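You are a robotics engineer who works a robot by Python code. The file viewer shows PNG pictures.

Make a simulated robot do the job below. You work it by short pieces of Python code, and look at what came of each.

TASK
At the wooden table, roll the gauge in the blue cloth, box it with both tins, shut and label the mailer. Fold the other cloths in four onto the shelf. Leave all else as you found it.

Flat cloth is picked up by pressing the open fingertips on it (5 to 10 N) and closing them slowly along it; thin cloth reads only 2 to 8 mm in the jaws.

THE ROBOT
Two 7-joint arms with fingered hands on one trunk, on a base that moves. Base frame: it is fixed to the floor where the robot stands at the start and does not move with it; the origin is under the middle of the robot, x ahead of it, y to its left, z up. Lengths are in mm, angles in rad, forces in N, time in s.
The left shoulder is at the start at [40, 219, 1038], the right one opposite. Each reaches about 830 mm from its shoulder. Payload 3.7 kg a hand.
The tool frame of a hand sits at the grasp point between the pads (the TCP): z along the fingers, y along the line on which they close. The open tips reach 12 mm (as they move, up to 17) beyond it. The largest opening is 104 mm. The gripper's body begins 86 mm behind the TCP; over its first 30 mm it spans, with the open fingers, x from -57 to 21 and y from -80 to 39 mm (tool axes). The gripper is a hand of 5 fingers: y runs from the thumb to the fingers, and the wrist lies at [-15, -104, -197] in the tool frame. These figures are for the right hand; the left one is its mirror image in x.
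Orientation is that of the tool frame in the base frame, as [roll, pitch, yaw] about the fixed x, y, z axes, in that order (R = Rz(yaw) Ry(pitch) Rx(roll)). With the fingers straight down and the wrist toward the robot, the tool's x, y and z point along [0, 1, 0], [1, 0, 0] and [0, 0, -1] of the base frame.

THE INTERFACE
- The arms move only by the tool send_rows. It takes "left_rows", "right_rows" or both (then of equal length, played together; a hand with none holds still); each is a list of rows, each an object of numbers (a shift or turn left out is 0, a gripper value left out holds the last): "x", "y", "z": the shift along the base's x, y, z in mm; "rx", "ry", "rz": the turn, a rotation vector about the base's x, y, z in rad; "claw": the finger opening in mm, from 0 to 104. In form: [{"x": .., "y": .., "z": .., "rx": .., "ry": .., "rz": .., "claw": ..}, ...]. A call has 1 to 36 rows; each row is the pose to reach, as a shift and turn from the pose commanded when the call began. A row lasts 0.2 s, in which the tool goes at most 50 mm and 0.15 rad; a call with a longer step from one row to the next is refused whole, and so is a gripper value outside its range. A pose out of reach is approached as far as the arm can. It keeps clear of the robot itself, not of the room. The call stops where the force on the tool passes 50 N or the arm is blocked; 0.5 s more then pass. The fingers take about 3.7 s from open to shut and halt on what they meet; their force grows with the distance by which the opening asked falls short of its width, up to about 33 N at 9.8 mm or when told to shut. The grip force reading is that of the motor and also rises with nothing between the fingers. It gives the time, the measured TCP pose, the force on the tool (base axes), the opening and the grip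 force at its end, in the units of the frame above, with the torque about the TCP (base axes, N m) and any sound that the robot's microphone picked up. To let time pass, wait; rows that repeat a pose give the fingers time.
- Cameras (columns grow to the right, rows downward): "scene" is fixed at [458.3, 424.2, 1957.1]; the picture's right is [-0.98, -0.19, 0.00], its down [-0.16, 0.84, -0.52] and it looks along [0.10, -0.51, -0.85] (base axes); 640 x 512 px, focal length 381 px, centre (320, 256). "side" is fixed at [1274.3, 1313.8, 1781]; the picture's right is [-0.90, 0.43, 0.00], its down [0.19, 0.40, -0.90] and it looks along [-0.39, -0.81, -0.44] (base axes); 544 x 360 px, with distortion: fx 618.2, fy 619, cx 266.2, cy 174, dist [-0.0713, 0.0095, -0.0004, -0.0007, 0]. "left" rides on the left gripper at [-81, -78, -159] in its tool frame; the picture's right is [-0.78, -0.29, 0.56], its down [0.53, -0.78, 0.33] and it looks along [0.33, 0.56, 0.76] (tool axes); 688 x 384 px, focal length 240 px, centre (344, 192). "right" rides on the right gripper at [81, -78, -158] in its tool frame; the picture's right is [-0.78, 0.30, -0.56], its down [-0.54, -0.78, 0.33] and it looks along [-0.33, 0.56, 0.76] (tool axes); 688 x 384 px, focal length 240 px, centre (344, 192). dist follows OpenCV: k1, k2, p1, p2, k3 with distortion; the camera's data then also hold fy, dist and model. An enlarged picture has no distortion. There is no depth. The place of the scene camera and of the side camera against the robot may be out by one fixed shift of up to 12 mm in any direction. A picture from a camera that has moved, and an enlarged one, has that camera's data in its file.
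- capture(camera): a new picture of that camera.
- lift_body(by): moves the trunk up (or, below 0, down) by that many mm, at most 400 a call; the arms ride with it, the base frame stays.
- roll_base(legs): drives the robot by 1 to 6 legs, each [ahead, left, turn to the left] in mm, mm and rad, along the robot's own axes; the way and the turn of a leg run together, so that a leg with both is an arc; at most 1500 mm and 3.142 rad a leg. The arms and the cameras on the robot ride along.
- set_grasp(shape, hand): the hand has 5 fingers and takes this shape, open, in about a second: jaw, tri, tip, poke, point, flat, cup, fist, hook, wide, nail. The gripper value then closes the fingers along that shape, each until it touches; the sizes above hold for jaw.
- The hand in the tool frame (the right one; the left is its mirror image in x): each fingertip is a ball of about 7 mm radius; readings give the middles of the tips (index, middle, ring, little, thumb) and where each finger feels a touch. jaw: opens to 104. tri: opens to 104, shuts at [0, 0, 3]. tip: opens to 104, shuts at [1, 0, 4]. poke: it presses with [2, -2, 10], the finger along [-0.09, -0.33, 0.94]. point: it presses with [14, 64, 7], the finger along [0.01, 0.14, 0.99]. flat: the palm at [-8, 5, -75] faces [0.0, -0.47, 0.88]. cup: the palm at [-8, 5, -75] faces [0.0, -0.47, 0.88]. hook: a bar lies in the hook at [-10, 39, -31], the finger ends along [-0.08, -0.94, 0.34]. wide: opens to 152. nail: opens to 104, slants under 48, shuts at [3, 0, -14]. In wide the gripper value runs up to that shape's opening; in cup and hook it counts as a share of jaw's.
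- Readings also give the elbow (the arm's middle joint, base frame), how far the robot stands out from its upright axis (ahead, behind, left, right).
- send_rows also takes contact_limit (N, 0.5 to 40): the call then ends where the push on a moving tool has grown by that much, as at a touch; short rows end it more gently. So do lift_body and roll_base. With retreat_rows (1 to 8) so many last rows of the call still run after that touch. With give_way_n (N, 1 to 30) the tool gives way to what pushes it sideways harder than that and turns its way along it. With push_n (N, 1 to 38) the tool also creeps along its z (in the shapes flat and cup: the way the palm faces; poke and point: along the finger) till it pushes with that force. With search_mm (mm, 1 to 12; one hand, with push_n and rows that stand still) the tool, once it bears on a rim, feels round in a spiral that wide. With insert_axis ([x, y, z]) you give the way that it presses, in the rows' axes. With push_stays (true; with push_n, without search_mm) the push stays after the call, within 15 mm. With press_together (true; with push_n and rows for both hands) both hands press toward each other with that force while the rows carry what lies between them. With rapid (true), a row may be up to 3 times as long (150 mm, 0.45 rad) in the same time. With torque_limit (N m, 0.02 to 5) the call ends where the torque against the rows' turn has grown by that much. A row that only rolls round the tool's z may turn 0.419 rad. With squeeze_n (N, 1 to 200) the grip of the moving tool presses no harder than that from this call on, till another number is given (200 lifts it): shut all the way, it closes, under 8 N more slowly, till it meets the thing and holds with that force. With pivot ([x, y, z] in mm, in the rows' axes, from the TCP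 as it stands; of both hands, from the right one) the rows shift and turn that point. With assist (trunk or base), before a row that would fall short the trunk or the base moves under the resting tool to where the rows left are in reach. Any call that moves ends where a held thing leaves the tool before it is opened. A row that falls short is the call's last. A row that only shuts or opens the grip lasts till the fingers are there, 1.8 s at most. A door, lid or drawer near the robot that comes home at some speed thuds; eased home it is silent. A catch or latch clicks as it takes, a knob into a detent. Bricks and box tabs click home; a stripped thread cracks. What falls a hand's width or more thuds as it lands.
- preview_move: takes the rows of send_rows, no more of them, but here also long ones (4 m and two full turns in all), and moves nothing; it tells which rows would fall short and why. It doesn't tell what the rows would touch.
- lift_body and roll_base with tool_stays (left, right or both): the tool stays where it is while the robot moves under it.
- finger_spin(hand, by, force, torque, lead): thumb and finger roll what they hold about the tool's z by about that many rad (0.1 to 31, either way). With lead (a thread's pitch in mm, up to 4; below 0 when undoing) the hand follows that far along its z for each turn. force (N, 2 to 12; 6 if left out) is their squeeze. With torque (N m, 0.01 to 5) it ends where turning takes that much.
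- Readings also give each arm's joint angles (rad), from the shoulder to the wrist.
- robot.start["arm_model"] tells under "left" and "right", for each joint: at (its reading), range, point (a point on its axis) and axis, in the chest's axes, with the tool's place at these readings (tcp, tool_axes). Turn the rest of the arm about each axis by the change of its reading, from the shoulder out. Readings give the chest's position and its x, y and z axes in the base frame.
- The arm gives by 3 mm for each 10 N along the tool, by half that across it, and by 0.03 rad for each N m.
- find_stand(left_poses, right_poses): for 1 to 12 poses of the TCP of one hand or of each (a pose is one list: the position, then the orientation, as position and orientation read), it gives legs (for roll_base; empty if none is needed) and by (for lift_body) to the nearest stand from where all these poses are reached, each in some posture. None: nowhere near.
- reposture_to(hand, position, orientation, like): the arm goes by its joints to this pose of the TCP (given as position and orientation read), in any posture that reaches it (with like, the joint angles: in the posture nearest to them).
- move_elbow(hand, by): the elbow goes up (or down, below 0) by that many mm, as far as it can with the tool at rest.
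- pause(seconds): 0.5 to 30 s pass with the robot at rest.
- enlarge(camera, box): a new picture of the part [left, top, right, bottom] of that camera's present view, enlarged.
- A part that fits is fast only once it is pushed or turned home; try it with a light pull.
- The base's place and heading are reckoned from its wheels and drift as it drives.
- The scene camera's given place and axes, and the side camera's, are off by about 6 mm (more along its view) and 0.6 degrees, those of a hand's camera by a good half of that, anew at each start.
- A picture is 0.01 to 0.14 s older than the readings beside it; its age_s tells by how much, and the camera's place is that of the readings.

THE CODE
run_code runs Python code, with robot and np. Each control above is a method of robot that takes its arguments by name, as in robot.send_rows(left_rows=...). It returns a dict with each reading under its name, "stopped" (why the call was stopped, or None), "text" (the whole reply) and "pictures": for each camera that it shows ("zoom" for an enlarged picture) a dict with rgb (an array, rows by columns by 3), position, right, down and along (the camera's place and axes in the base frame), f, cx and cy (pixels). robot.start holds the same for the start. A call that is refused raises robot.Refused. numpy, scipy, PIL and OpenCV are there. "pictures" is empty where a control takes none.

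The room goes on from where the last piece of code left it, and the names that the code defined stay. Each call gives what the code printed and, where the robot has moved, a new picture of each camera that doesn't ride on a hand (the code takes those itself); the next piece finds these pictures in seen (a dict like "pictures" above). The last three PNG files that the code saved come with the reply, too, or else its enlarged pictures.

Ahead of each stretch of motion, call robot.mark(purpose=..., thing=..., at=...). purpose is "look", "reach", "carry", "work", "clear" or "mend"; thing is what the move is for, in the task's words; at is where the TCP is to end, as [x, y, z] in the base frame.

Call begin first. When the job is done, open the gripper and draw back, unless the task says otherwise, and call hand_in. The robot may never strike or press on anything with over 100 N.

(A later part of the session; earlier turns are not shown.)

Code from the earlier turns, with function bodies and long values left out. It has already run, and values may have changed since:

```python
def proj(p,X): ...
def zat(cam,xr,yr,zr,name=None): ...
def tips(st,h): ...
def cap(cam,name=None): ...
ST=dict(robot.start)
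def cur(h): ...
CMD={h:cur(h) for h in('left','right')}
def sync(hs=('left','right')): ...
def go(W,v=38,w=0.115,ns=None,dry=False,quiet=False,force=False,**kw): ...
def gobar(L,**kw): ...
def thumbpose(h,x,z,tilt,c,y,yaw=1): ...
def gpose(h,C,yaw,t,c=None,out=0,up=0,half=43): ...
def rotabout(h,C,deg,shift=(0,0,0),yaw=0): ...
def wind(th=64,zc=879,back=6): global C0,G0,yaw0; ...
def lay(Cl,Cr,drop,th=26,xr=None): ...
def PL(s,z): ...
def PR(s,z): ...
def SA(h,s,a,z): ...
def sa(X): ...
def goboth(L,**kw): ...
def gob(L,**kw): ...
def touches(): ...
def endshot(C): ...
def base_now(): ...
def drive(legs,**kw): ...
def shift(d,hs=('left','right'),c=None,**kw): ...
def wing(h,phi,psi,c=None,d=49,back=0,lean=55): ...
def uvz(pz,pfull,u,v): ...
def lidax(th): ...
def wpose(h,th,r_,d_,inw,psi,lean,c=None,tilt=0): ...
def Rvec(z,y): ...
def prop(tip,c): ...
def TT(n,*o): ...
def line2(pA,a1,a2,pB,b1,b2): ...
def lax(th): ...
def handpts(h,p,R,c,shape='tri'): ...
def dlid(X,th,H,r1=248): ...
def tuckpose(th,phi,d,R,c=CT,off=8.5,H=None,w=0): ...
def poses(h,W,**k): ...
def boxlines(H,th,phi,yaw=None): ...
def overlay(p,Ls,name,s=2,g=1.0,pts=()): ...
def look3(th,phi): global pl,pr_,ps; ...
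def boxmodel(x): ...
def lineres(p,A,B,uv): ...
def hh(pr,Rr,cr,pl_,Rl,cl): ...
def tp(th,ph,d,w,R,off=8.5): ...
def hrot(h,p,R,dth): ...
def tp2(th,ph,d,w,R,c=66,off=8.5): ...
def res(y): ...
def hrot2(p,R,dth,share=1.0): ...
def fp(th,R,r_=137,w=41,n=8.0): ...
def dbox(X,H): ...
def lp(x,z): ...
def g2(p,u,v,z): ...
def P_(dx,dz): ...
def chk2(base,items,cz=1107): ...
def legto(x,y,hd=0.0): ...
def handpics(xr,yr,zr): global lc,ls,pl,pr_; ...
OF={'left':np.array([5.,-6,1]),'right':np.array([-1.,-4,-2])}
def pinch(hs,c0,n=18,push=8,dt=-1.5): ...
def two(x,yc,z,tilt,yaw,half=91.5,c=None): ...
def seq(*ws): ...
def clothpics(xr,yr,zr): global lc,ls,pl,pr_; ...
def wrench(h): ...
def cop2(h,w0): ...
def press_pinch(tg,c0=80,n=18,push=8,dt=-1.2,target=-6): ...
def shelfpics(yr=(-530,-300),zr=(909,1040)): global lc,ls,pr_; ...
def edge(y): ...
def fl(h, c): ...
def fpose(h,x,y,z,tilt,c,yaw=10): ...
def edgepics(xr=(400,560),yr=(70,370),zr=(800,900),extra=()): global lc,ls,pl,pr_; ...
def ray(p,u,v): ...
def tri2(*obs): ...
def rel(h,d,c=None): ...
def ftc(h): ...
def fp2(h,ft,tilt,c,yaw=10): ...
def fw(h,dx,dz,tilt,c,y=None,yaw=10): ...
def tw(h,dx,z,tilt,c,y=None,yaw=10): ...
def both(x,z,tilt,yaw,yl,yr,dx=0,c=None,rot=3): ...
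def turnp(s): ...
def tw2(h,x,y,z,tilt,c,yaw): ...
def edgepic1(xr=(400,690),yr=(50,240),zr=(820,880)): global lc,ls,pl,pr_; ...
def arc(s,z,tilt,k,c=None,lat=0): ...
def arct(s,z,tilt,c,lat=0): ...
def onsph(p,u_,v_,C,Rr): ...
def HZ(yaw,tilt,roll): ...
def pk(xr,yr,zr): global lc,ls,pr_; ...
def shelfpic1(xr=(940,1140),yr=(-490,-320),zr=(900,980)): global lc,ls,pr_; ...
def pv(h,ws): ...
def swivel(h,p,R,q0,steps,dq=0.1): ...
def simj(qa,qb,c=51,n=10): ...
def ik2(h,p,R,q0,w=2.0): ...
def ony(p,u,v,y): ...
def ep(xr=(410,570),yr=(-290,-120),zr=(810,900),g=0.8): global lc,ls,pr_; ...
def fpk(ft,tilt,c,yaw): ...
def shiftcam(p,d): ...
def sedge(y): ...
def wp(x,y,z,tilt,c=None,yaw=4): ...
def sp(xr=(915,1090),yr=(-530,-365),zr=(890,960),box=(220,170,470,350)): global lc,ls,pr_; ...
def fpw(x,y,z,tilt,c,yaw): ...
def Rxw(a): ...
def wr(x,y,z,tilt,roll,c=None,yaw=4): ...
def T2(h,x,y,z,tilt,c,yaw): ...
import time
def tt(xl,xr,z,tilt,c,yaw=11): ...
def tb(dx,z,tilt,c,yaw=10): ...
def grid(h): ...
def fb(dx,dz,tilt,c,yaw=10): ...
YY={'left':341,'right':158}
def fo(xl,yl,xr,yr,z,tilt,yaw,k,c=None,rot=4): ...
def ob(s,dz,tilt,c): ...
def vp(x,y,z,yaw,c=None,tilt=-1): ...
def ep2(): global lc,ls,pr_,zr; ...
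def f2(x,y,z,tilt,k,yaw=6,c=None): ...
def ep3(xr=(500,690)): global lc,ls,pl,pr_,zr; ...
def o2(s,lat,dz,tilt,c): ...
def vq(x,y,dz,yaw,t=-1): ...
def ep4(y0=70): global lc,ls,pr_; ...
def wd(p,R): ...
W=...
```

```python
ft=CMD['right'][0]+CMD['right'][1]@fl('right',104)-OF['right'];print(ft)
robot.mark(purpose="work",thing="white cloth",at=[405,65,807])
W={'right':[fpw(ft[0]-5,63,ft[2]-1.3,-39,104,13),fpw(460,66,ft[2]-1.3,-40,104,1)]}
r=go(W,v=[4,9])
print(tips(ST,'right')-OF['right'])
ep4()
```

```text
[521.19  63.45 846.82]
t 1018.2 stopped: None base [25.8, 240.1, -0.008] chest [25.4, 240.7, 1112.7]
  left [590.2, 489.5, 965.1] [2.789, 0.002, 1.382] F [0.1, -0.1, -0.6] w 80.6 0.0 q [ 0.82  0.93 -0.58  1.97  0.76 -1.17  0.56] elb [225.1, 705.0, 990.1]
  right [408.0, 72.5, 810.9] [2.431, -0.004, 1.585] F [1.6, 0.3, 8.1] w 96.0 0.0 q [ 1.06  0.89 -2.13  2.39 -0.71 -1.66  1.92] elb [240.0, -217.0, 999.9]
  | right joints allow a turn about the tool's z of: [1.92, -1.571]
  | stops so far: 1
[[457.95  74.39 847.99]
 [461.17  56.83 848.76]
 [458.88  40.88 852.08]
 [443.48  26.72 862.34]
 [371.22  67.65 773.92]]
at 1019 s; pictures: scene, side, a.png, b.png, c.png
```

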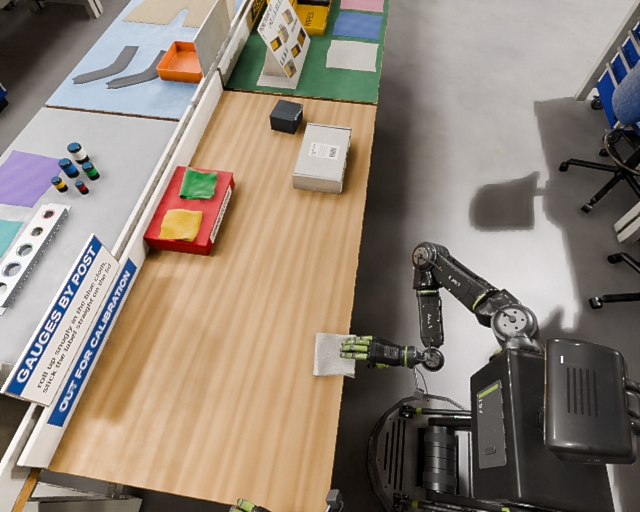

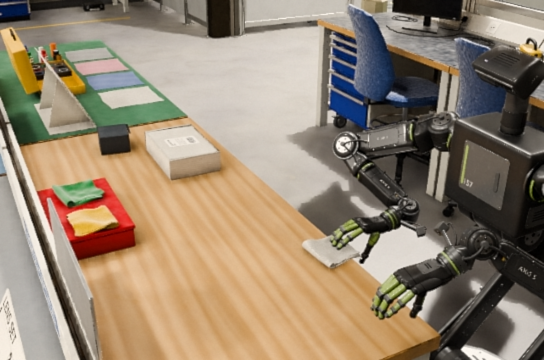

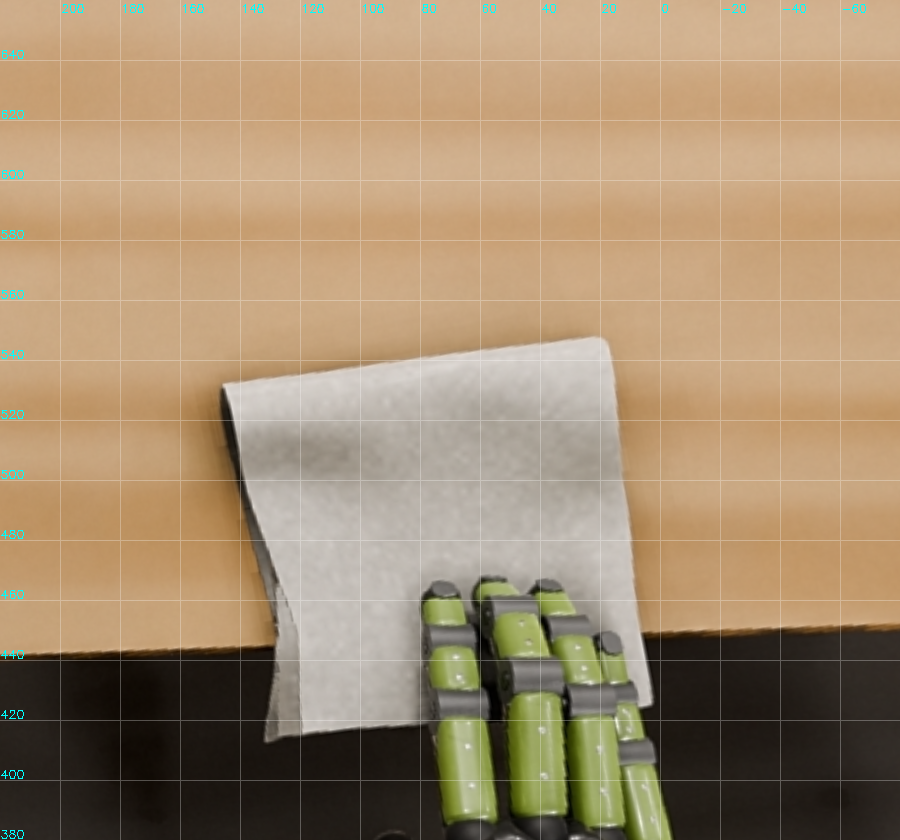

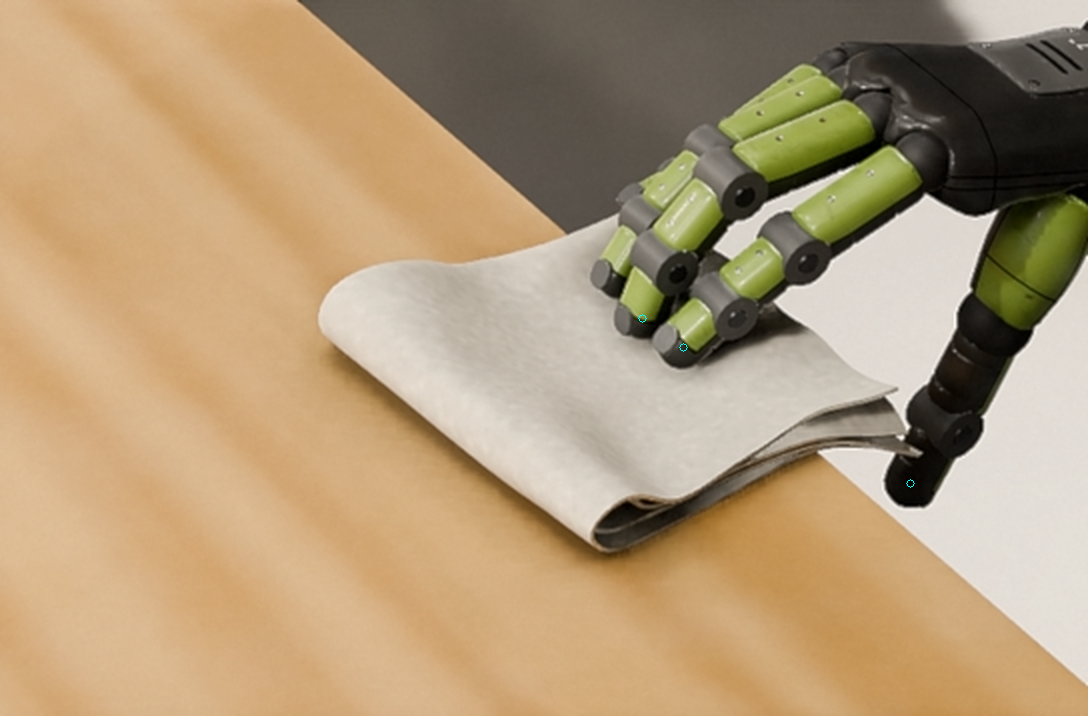

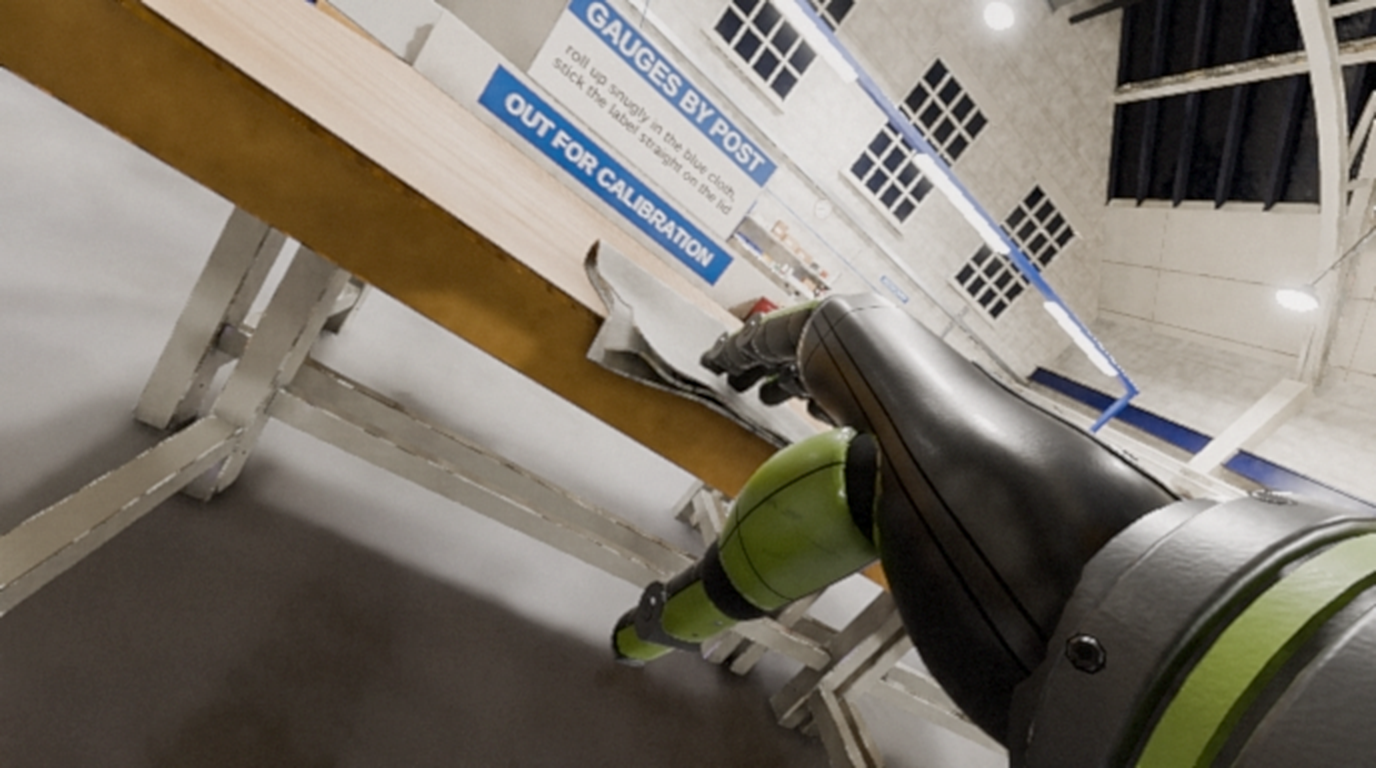

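```python
YY['right']=69
CMD['right']=(cur('right')[0]-[0,0,2.2],CMD['right'][1])
W={'right':[rel('right',(0,0,12),100),tw('right',-45,797,-47,84,None,3),tw('right',-15,806,-54,64,None,4)]}
go(W,v=[8,14,12],ns=[2,3,4],dry=True)
robot.mark(purpose="reach",thing="white cloth",at=[float(v) for v in W['right'][-1][0]])
r=go(W,v=[8,14,12],ns=[2,3,4]);sync(['right'])
print(tips(ST,'right')-OF['right'])
ep4()
zr=robot.enlarge(camera='right',box=[190,120,450,320])['pictures']['zoom'];overlay(zr,[(np.array([edge(-40),-40,840])+OF['right'],np.array([edge(200),200,840])+OF['right'])],'c.png',g=0.55)
```

```text
rows 9 every row is in reach
t 1023.2 stopped: None base [25.8, 240.1, -0.008] chest [25.8, 240.4, 1112.5]
  left [590.4, 489.3, 965.2] [2.789, 0.0, 1.382] F [0.1, -0.1, -0.7] w 80.6 0.1 q [ 0.82  0.93 -0.58  1.97  0.76 -1.17  0.56] elb [225.1, 705.0, 990.1]
  right [446.0, 75.4, 834.7] [2.201, -0.001, 1.672] F [0.0, 0.9, -0.2] w 63.8 0.2 q [ 1.09  0.91 -2.15  2.26 -0.95 -1.58  2.01] elb [240.1, -219.9, 1006.0]
  | right joints allow a turn about the tool's z of: [2.443, -1.571]
  | stops so far: 1
[[477.2   79.76 865.67]
 [478.98  62.55 866.38]
 [477.44  46.62 868.16]
 [471.44  29.01 877.88]
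 [431.46  68.75 803.62]]
at 1023 s; pictures: scene, side, a.png, b.png, c.png
```

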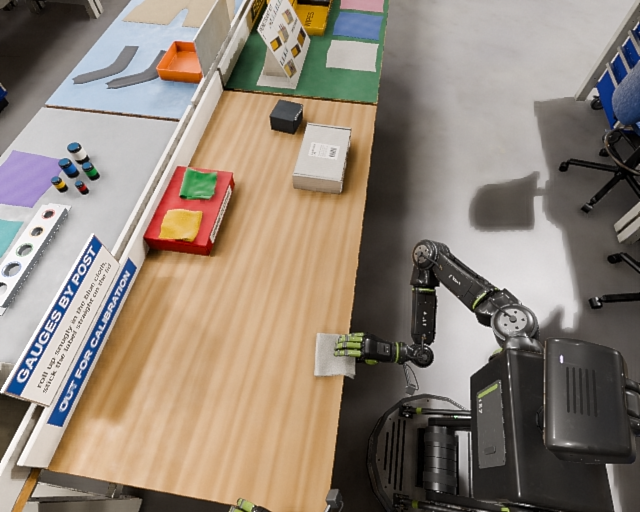

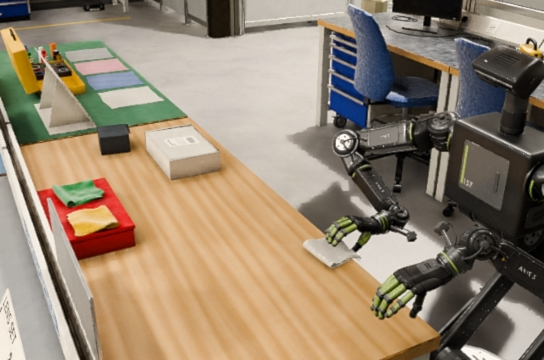

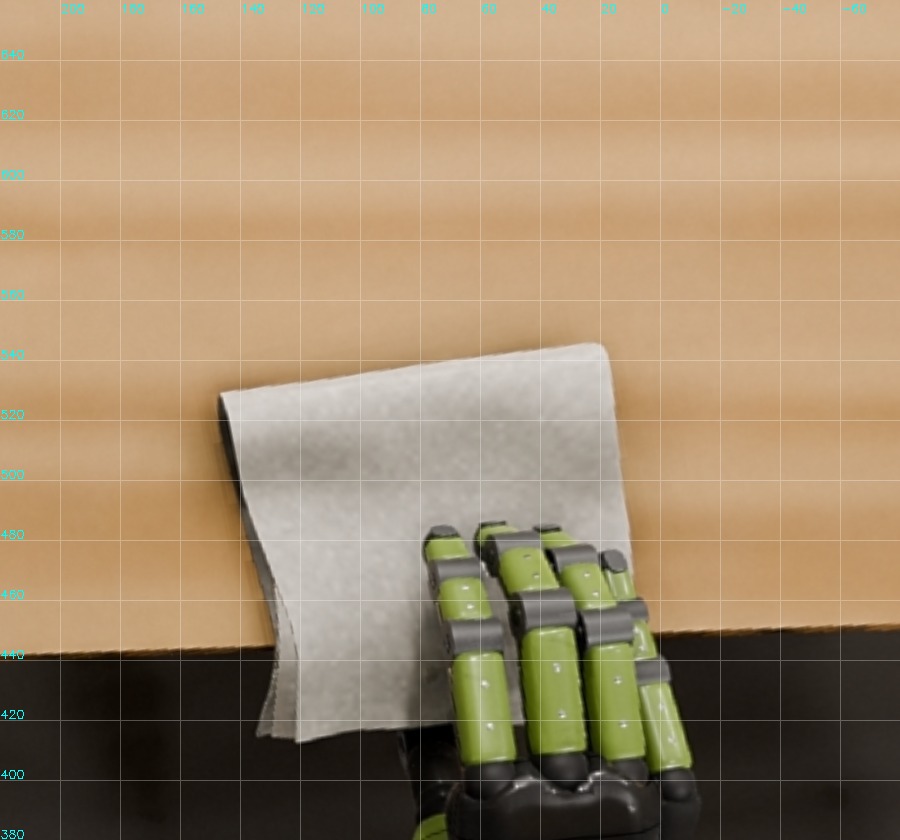

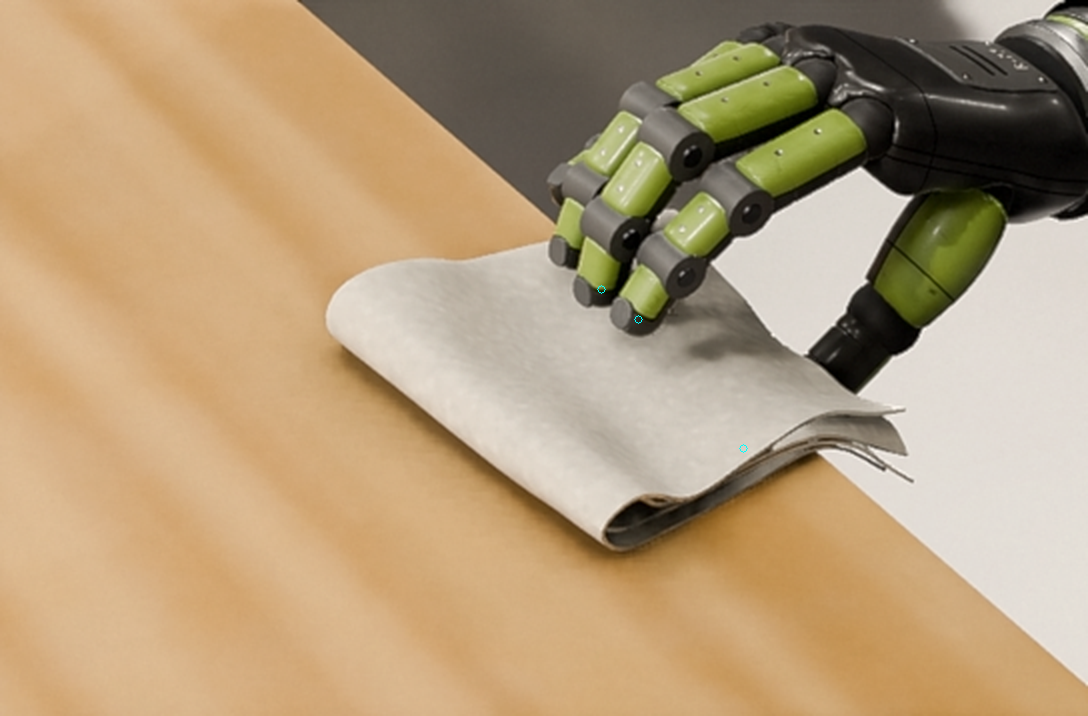

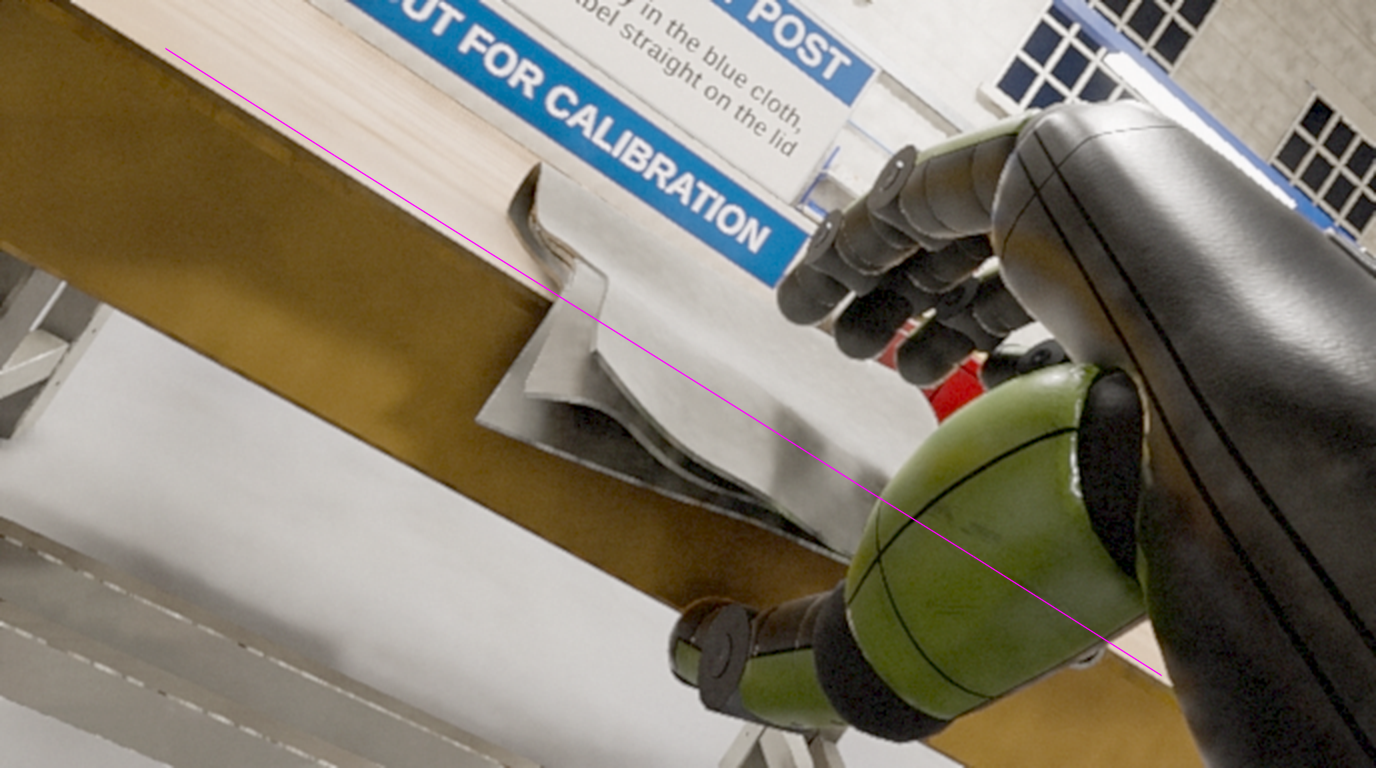

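```python
W={'right':[tw('right',-12,812,-54,62,None,4),tw('right',-12,823,-54,55,None,4),tw('right',-12.5,840,-53,42,None,4),tw('right',-7.5,849,-51,28,None,4),tw('right',-3,852,-50,0,None,4),tw('right',-3,852.5,-50,0,None,4)]}
robot.mark(purpose="reach",thing="white cloth",at=[float(v) for v in W['right'][-1][0]])
r=go(W,v=7,ns=[1,2,3,3,5,2],squeeze_n=16)
print(tips(ST,'right')-OF['right'])
ep4()
zr=robot.enlarge(camera='right',box=[190,120,450,320])['pictures']['zoom'];overlay(zr,[],'c.png',g=0.55)
```

```text
t 1027.1 stopped: None base [25.8, 240.1, -0.008] chest [25.8, 240.4, 1112.6]
  left [590.4, 489.3, 965.2] [2.789, 0.0, 1.382] F [0.2, 0.0, -0.6] w 80.6 0.1 q [ 0.82  0.93 -0.58  1.97  0.76 -1.17  0.56] elb [225.1, 705.0, 990.1]
  right [440.9, 73.8, 857.5] [2.264, -0.004, 1.679] F [-0.1, 0.9, 0.1] w 0.0 13.4 q [ 1.16  0.96 -2.14  2.38 -0.84 -1.53  1.95] elb [234.0, -231.8, 1024.9]
  | right joints allow a turn about the tool's z of: [2.094, -1.396]
  | stops so far: 1
[[454.07  76.31 862.03]
 [454.92  59.41 859.53]
 [449.67  42.75 859.32]
 [443.13  25.4  869.2 ]
 [442.57  68.68 848.66]]
at 1027 s; pictures: scene, side, a.png, b.png, c.png
```

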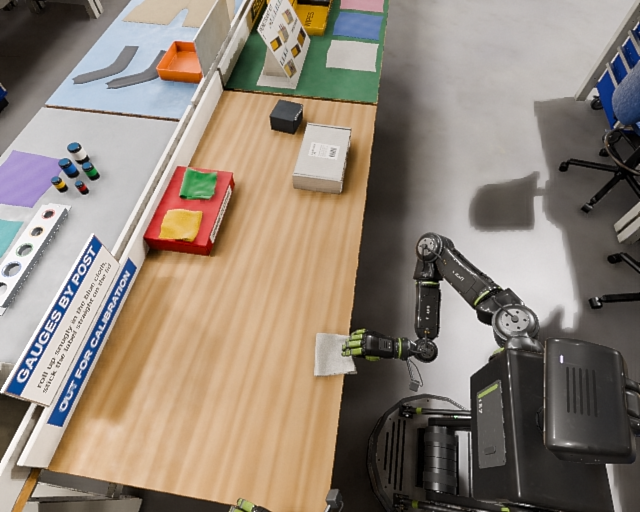

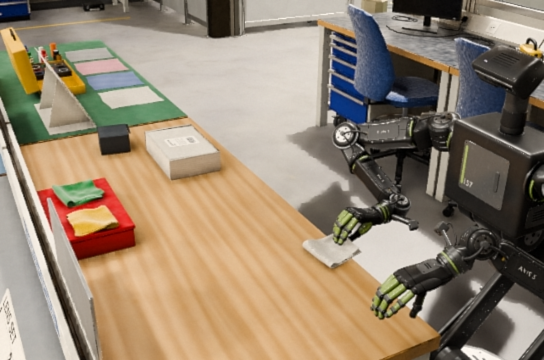

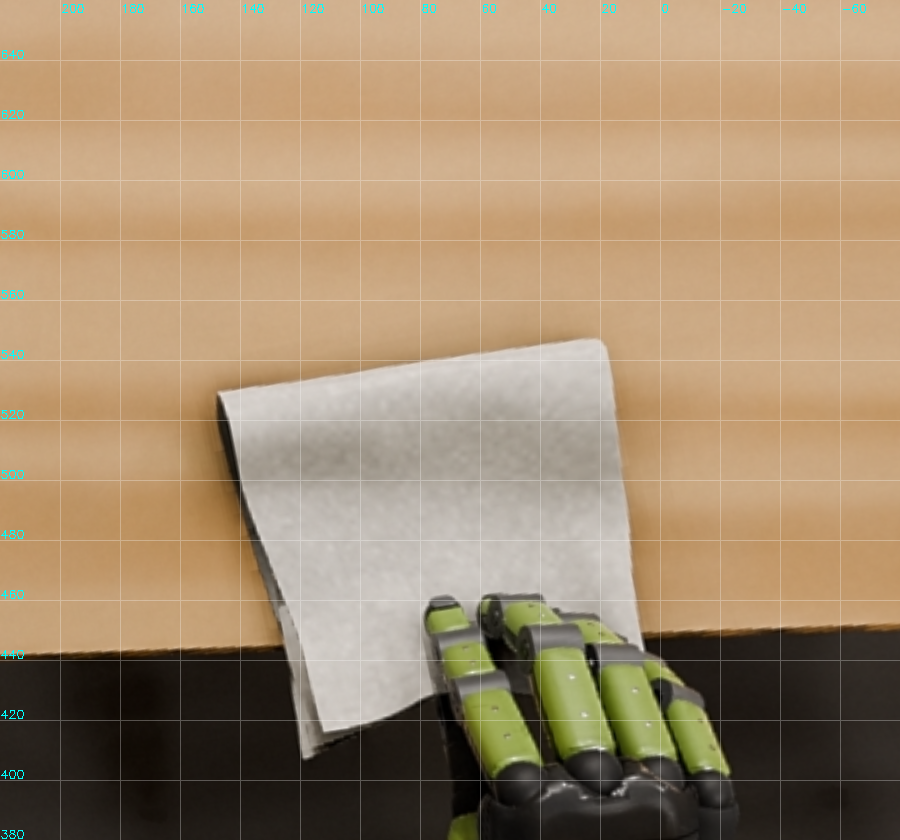

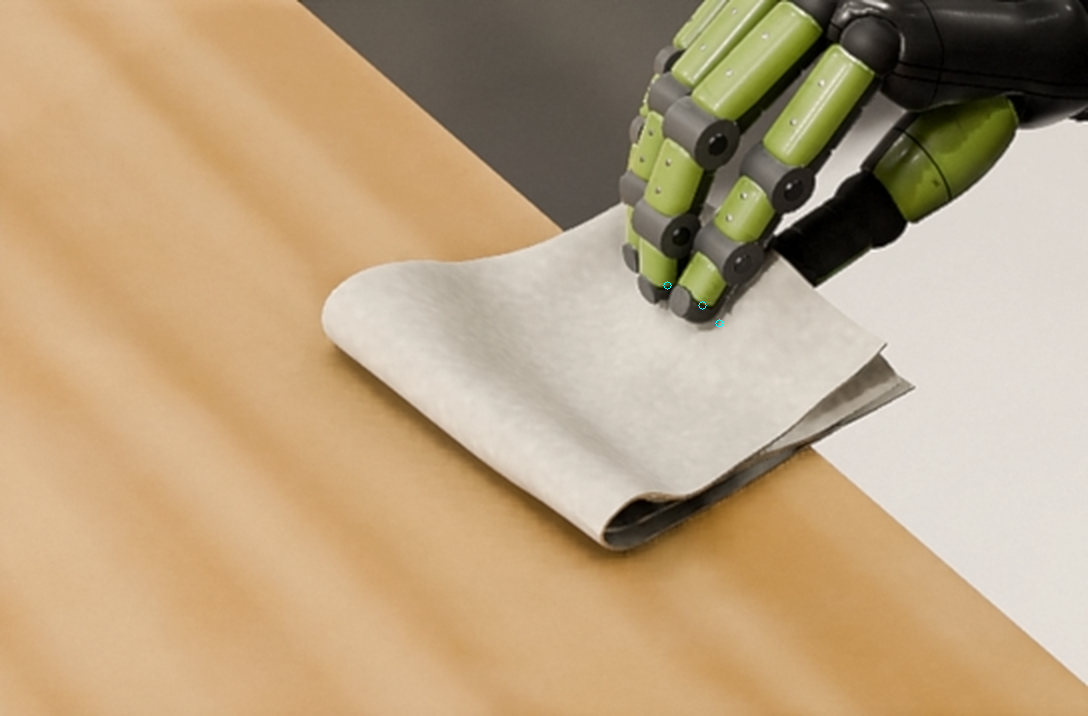

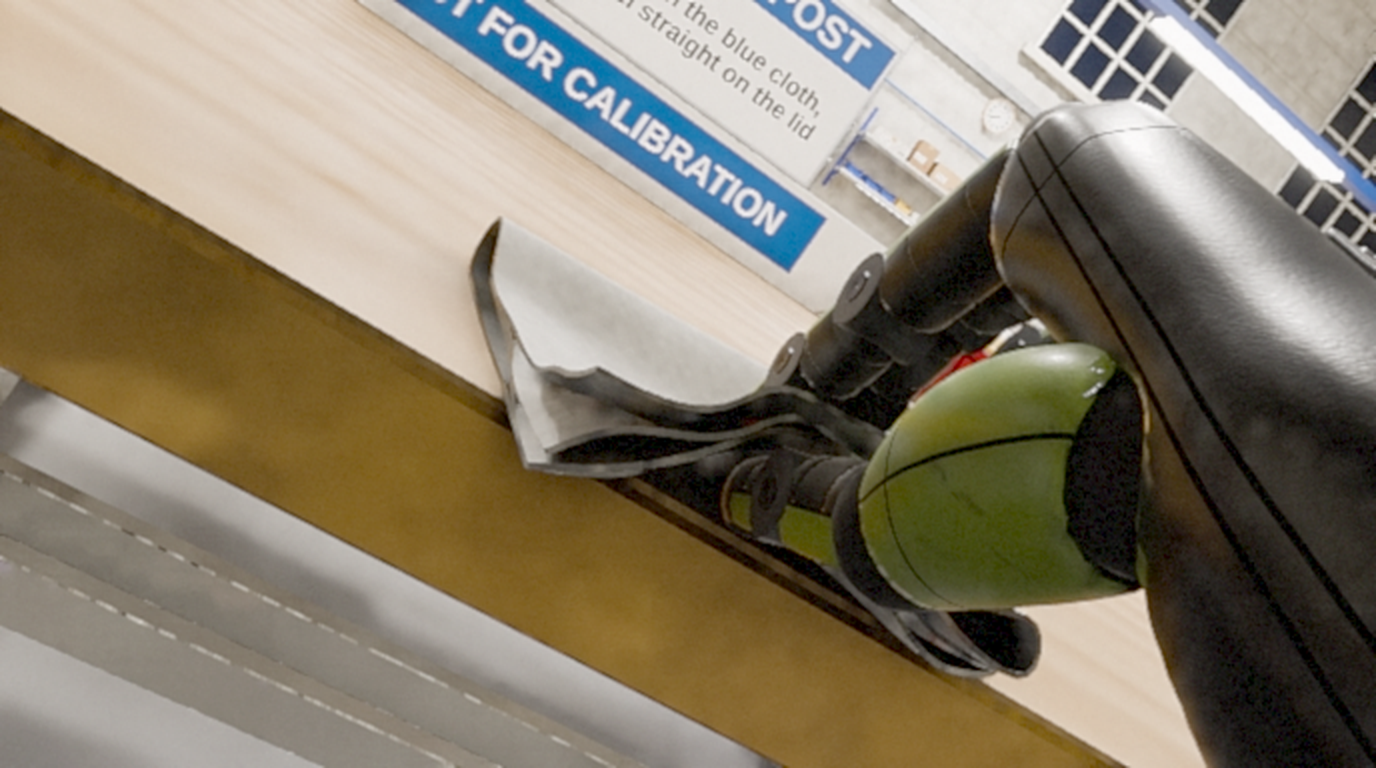

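```python
W={'right':[wp(456,69,895,-50,None,6),wp(490,66,950,-48,None,5),wp(570,50,1005,-48,None,3),wp(690,14,1030,-48,None,1)]}
for w in W['right']: print(wd(w[0],w[1]))
go(W,v=[12,16,24,28],dry=True)
robot.mark(purpose="carry",thing="white cloth",at=[955,-350,925])
r=go(W,v=[12,16,24,28])
X=CMD['right'][0]
ls=zat('side',(X[0]-50,X[0]+90),(X[1]-80,X[1]+80),(920,1060));overlay(ls,[],'a.png',g=0.9)
lc=zat('scene',(X[0]-50,X[0]+90),(X[1]-80,X[1]+80),(920,1060));overlay(lc,[],'b.png',g=0.9)
pr_=cap('right');overlay(pr_,[],'c.png',g=0.7)
```

```text
(array([235.,  36., 939.]), 239)
(array([ 270.,   37., 1002.]), 230)
(array([ 349.,   28., 1057.]), 288)
(array([ 468.,   -0., 1082.]), 404)
rows 18 every row is in reach
t 1031.6 stopped: None base [25.8, 240.1, -0.008] chest [26.6, 240.4, 1113.1]
  left [590.4, 489.2, 965.4] [2.787, 0.0, 1.382] F [0.1, -0.2, -0.7] w 80.6 0.0 q [ 0.82  0.93 -0.58  1.98  0.76 -1.17  0.56] elb [223.9, 705.8, 989.9]
  right [684.0, 18.5, 1027.3] [2.306, -0.005, 1.59] F [-0.4, 1.1, -0.1] w 0.0 15.6 q [ 1.68  0.9  -1.81  1.83  0.   -0.89  1.72] elb [272.9, -216.9, 1131.8]
  | right joints allow a turn about the tool's z of: [2.269, -5.76]
  | stops so far: 1
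at 1032 s; pictures: scene, side, a.png, b.png, c.png
```

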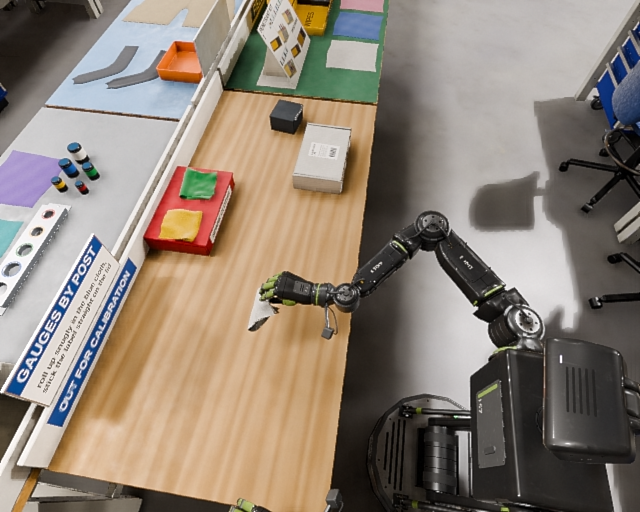

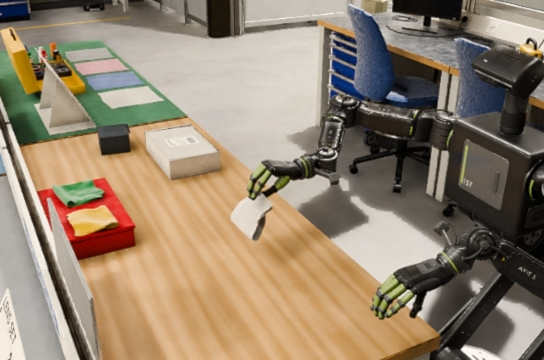

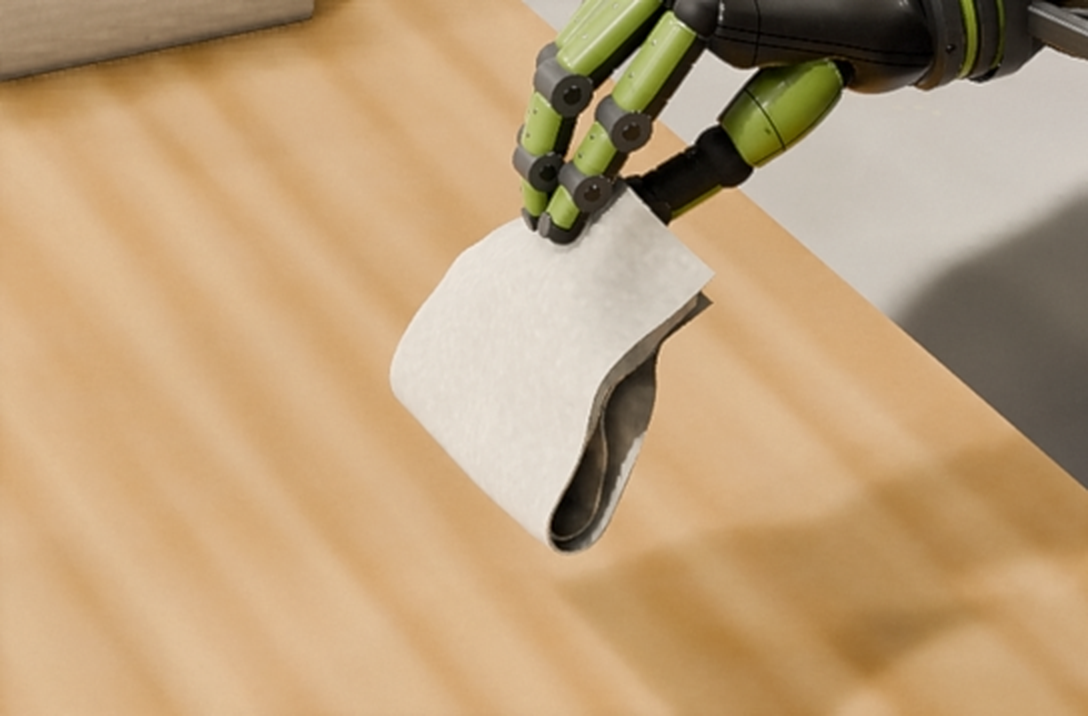

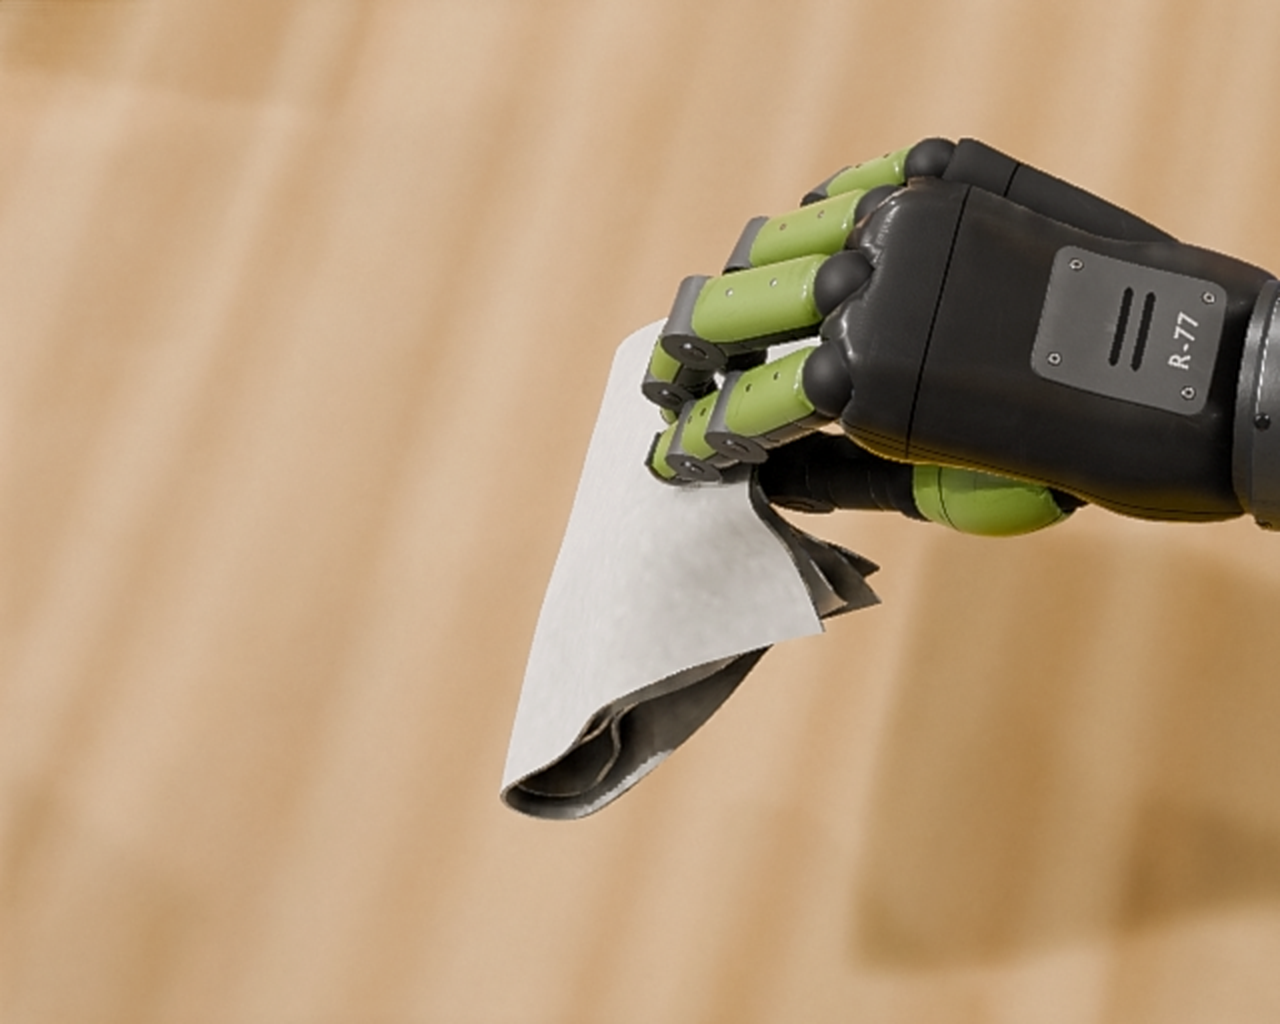

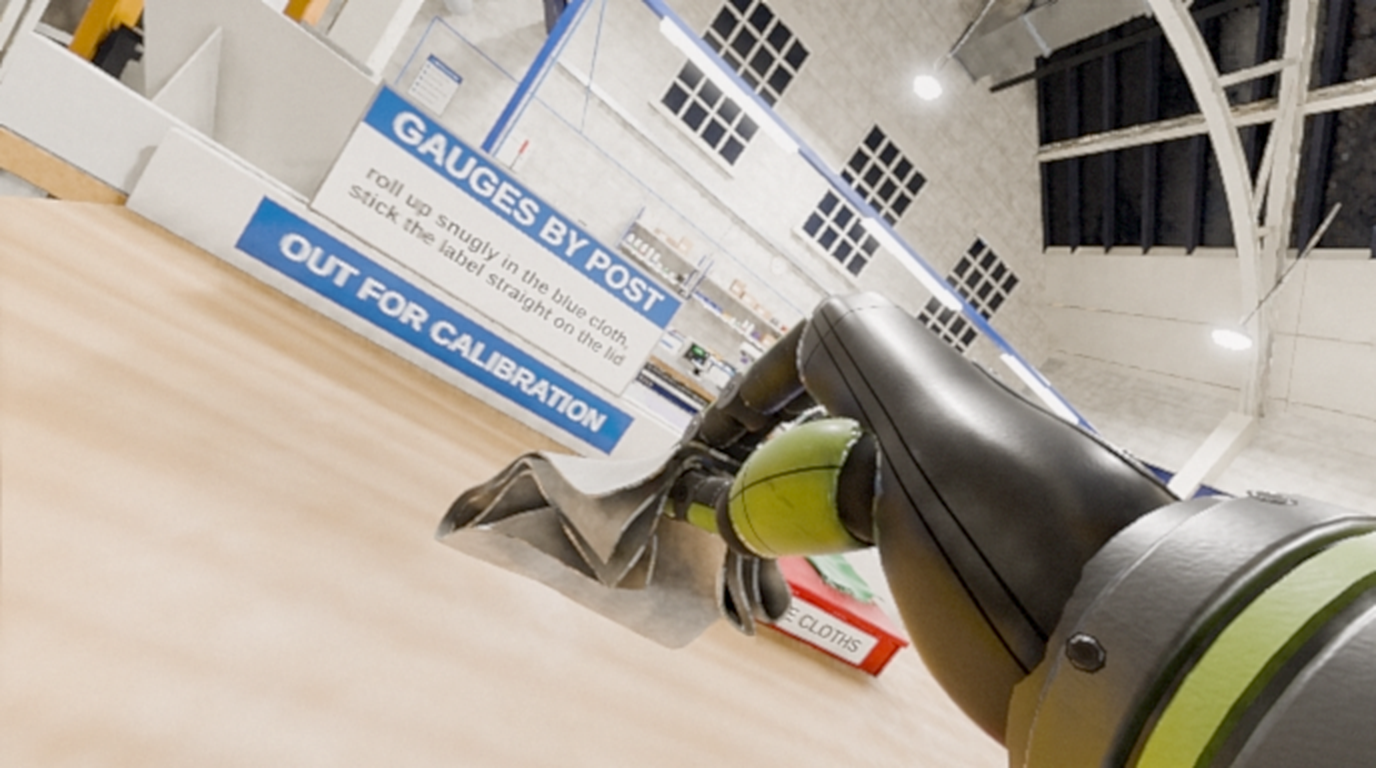

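```python
robot.mark(purpose="carry",thing="white cloth",at=[920,-345,1027])
r=drive(legto(262,-123,0.0))
time.sleep(1.0)
sync()
P=tips(ST,'right');X=CMD['right'][0]
ls=zat('side',(X[0]-50,X[0]+150),(X[1]-90,X[1]+90),(900,1060));overlay(ls,[],'a.png',g=0.9,pts=P)
lc=zat('scene',(X[0]-50,X[0]+150),(X[1]-90,X[1]+90),(900,1060));overlay(lc,[],'b.png',g=0.9,pts=P)
pr_=cap('right');overlay(pr_,[],'c.png',g=0.7)
print(P,[(proj(lc,x)*2).round() for x in P],[(proj(ls,x)*2).round() for x in P])
```

```text
t 1035.4 stopped: None base [265.6, -115.8, 0.011] chest [268.4, -119.0, 1113.0]
  left [828.7, 137.5, 965.0] [2.789, 0.0, 1.396] F [0.0, 0.2, -0.6] w 80.6 0.1 q [ 0.82  0.93 -0.58  1.98  0.76 -1.17  0.56] elb [459.1, 348.9, 990.0]
  right [929.3, -332.1, 1026.2] [2.306, 0.001, 1.604] F [-0.1, 0.6, -0.3] w 0.0 16.1 q [ 1.68  0.9  -1.81  1.82 -0.   -0.89  1.72] elb [521.1, -572.0, 1132.1]
  | stops so far: 1
[[ 937.39 -328.73 1027.81]
 [ 937.3  -341.94 1027.23]
 [ 930.03 -358.79 1025.16]
 [ 922.63 -375.54 1035.46]
 [ 926.66 -333.4  1017.57]] [array([775., 439.]), array([791., 406.]), array([836., 371.]), array([872., 307.]), array([825., 457.])] [array([643., 219.]), array([635., 207.]), array([643., 193.]), array([649., 150.]), array([669., 233.])]
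at 1037 s; pictures: scene, side, a.png, b.png, c.png
```

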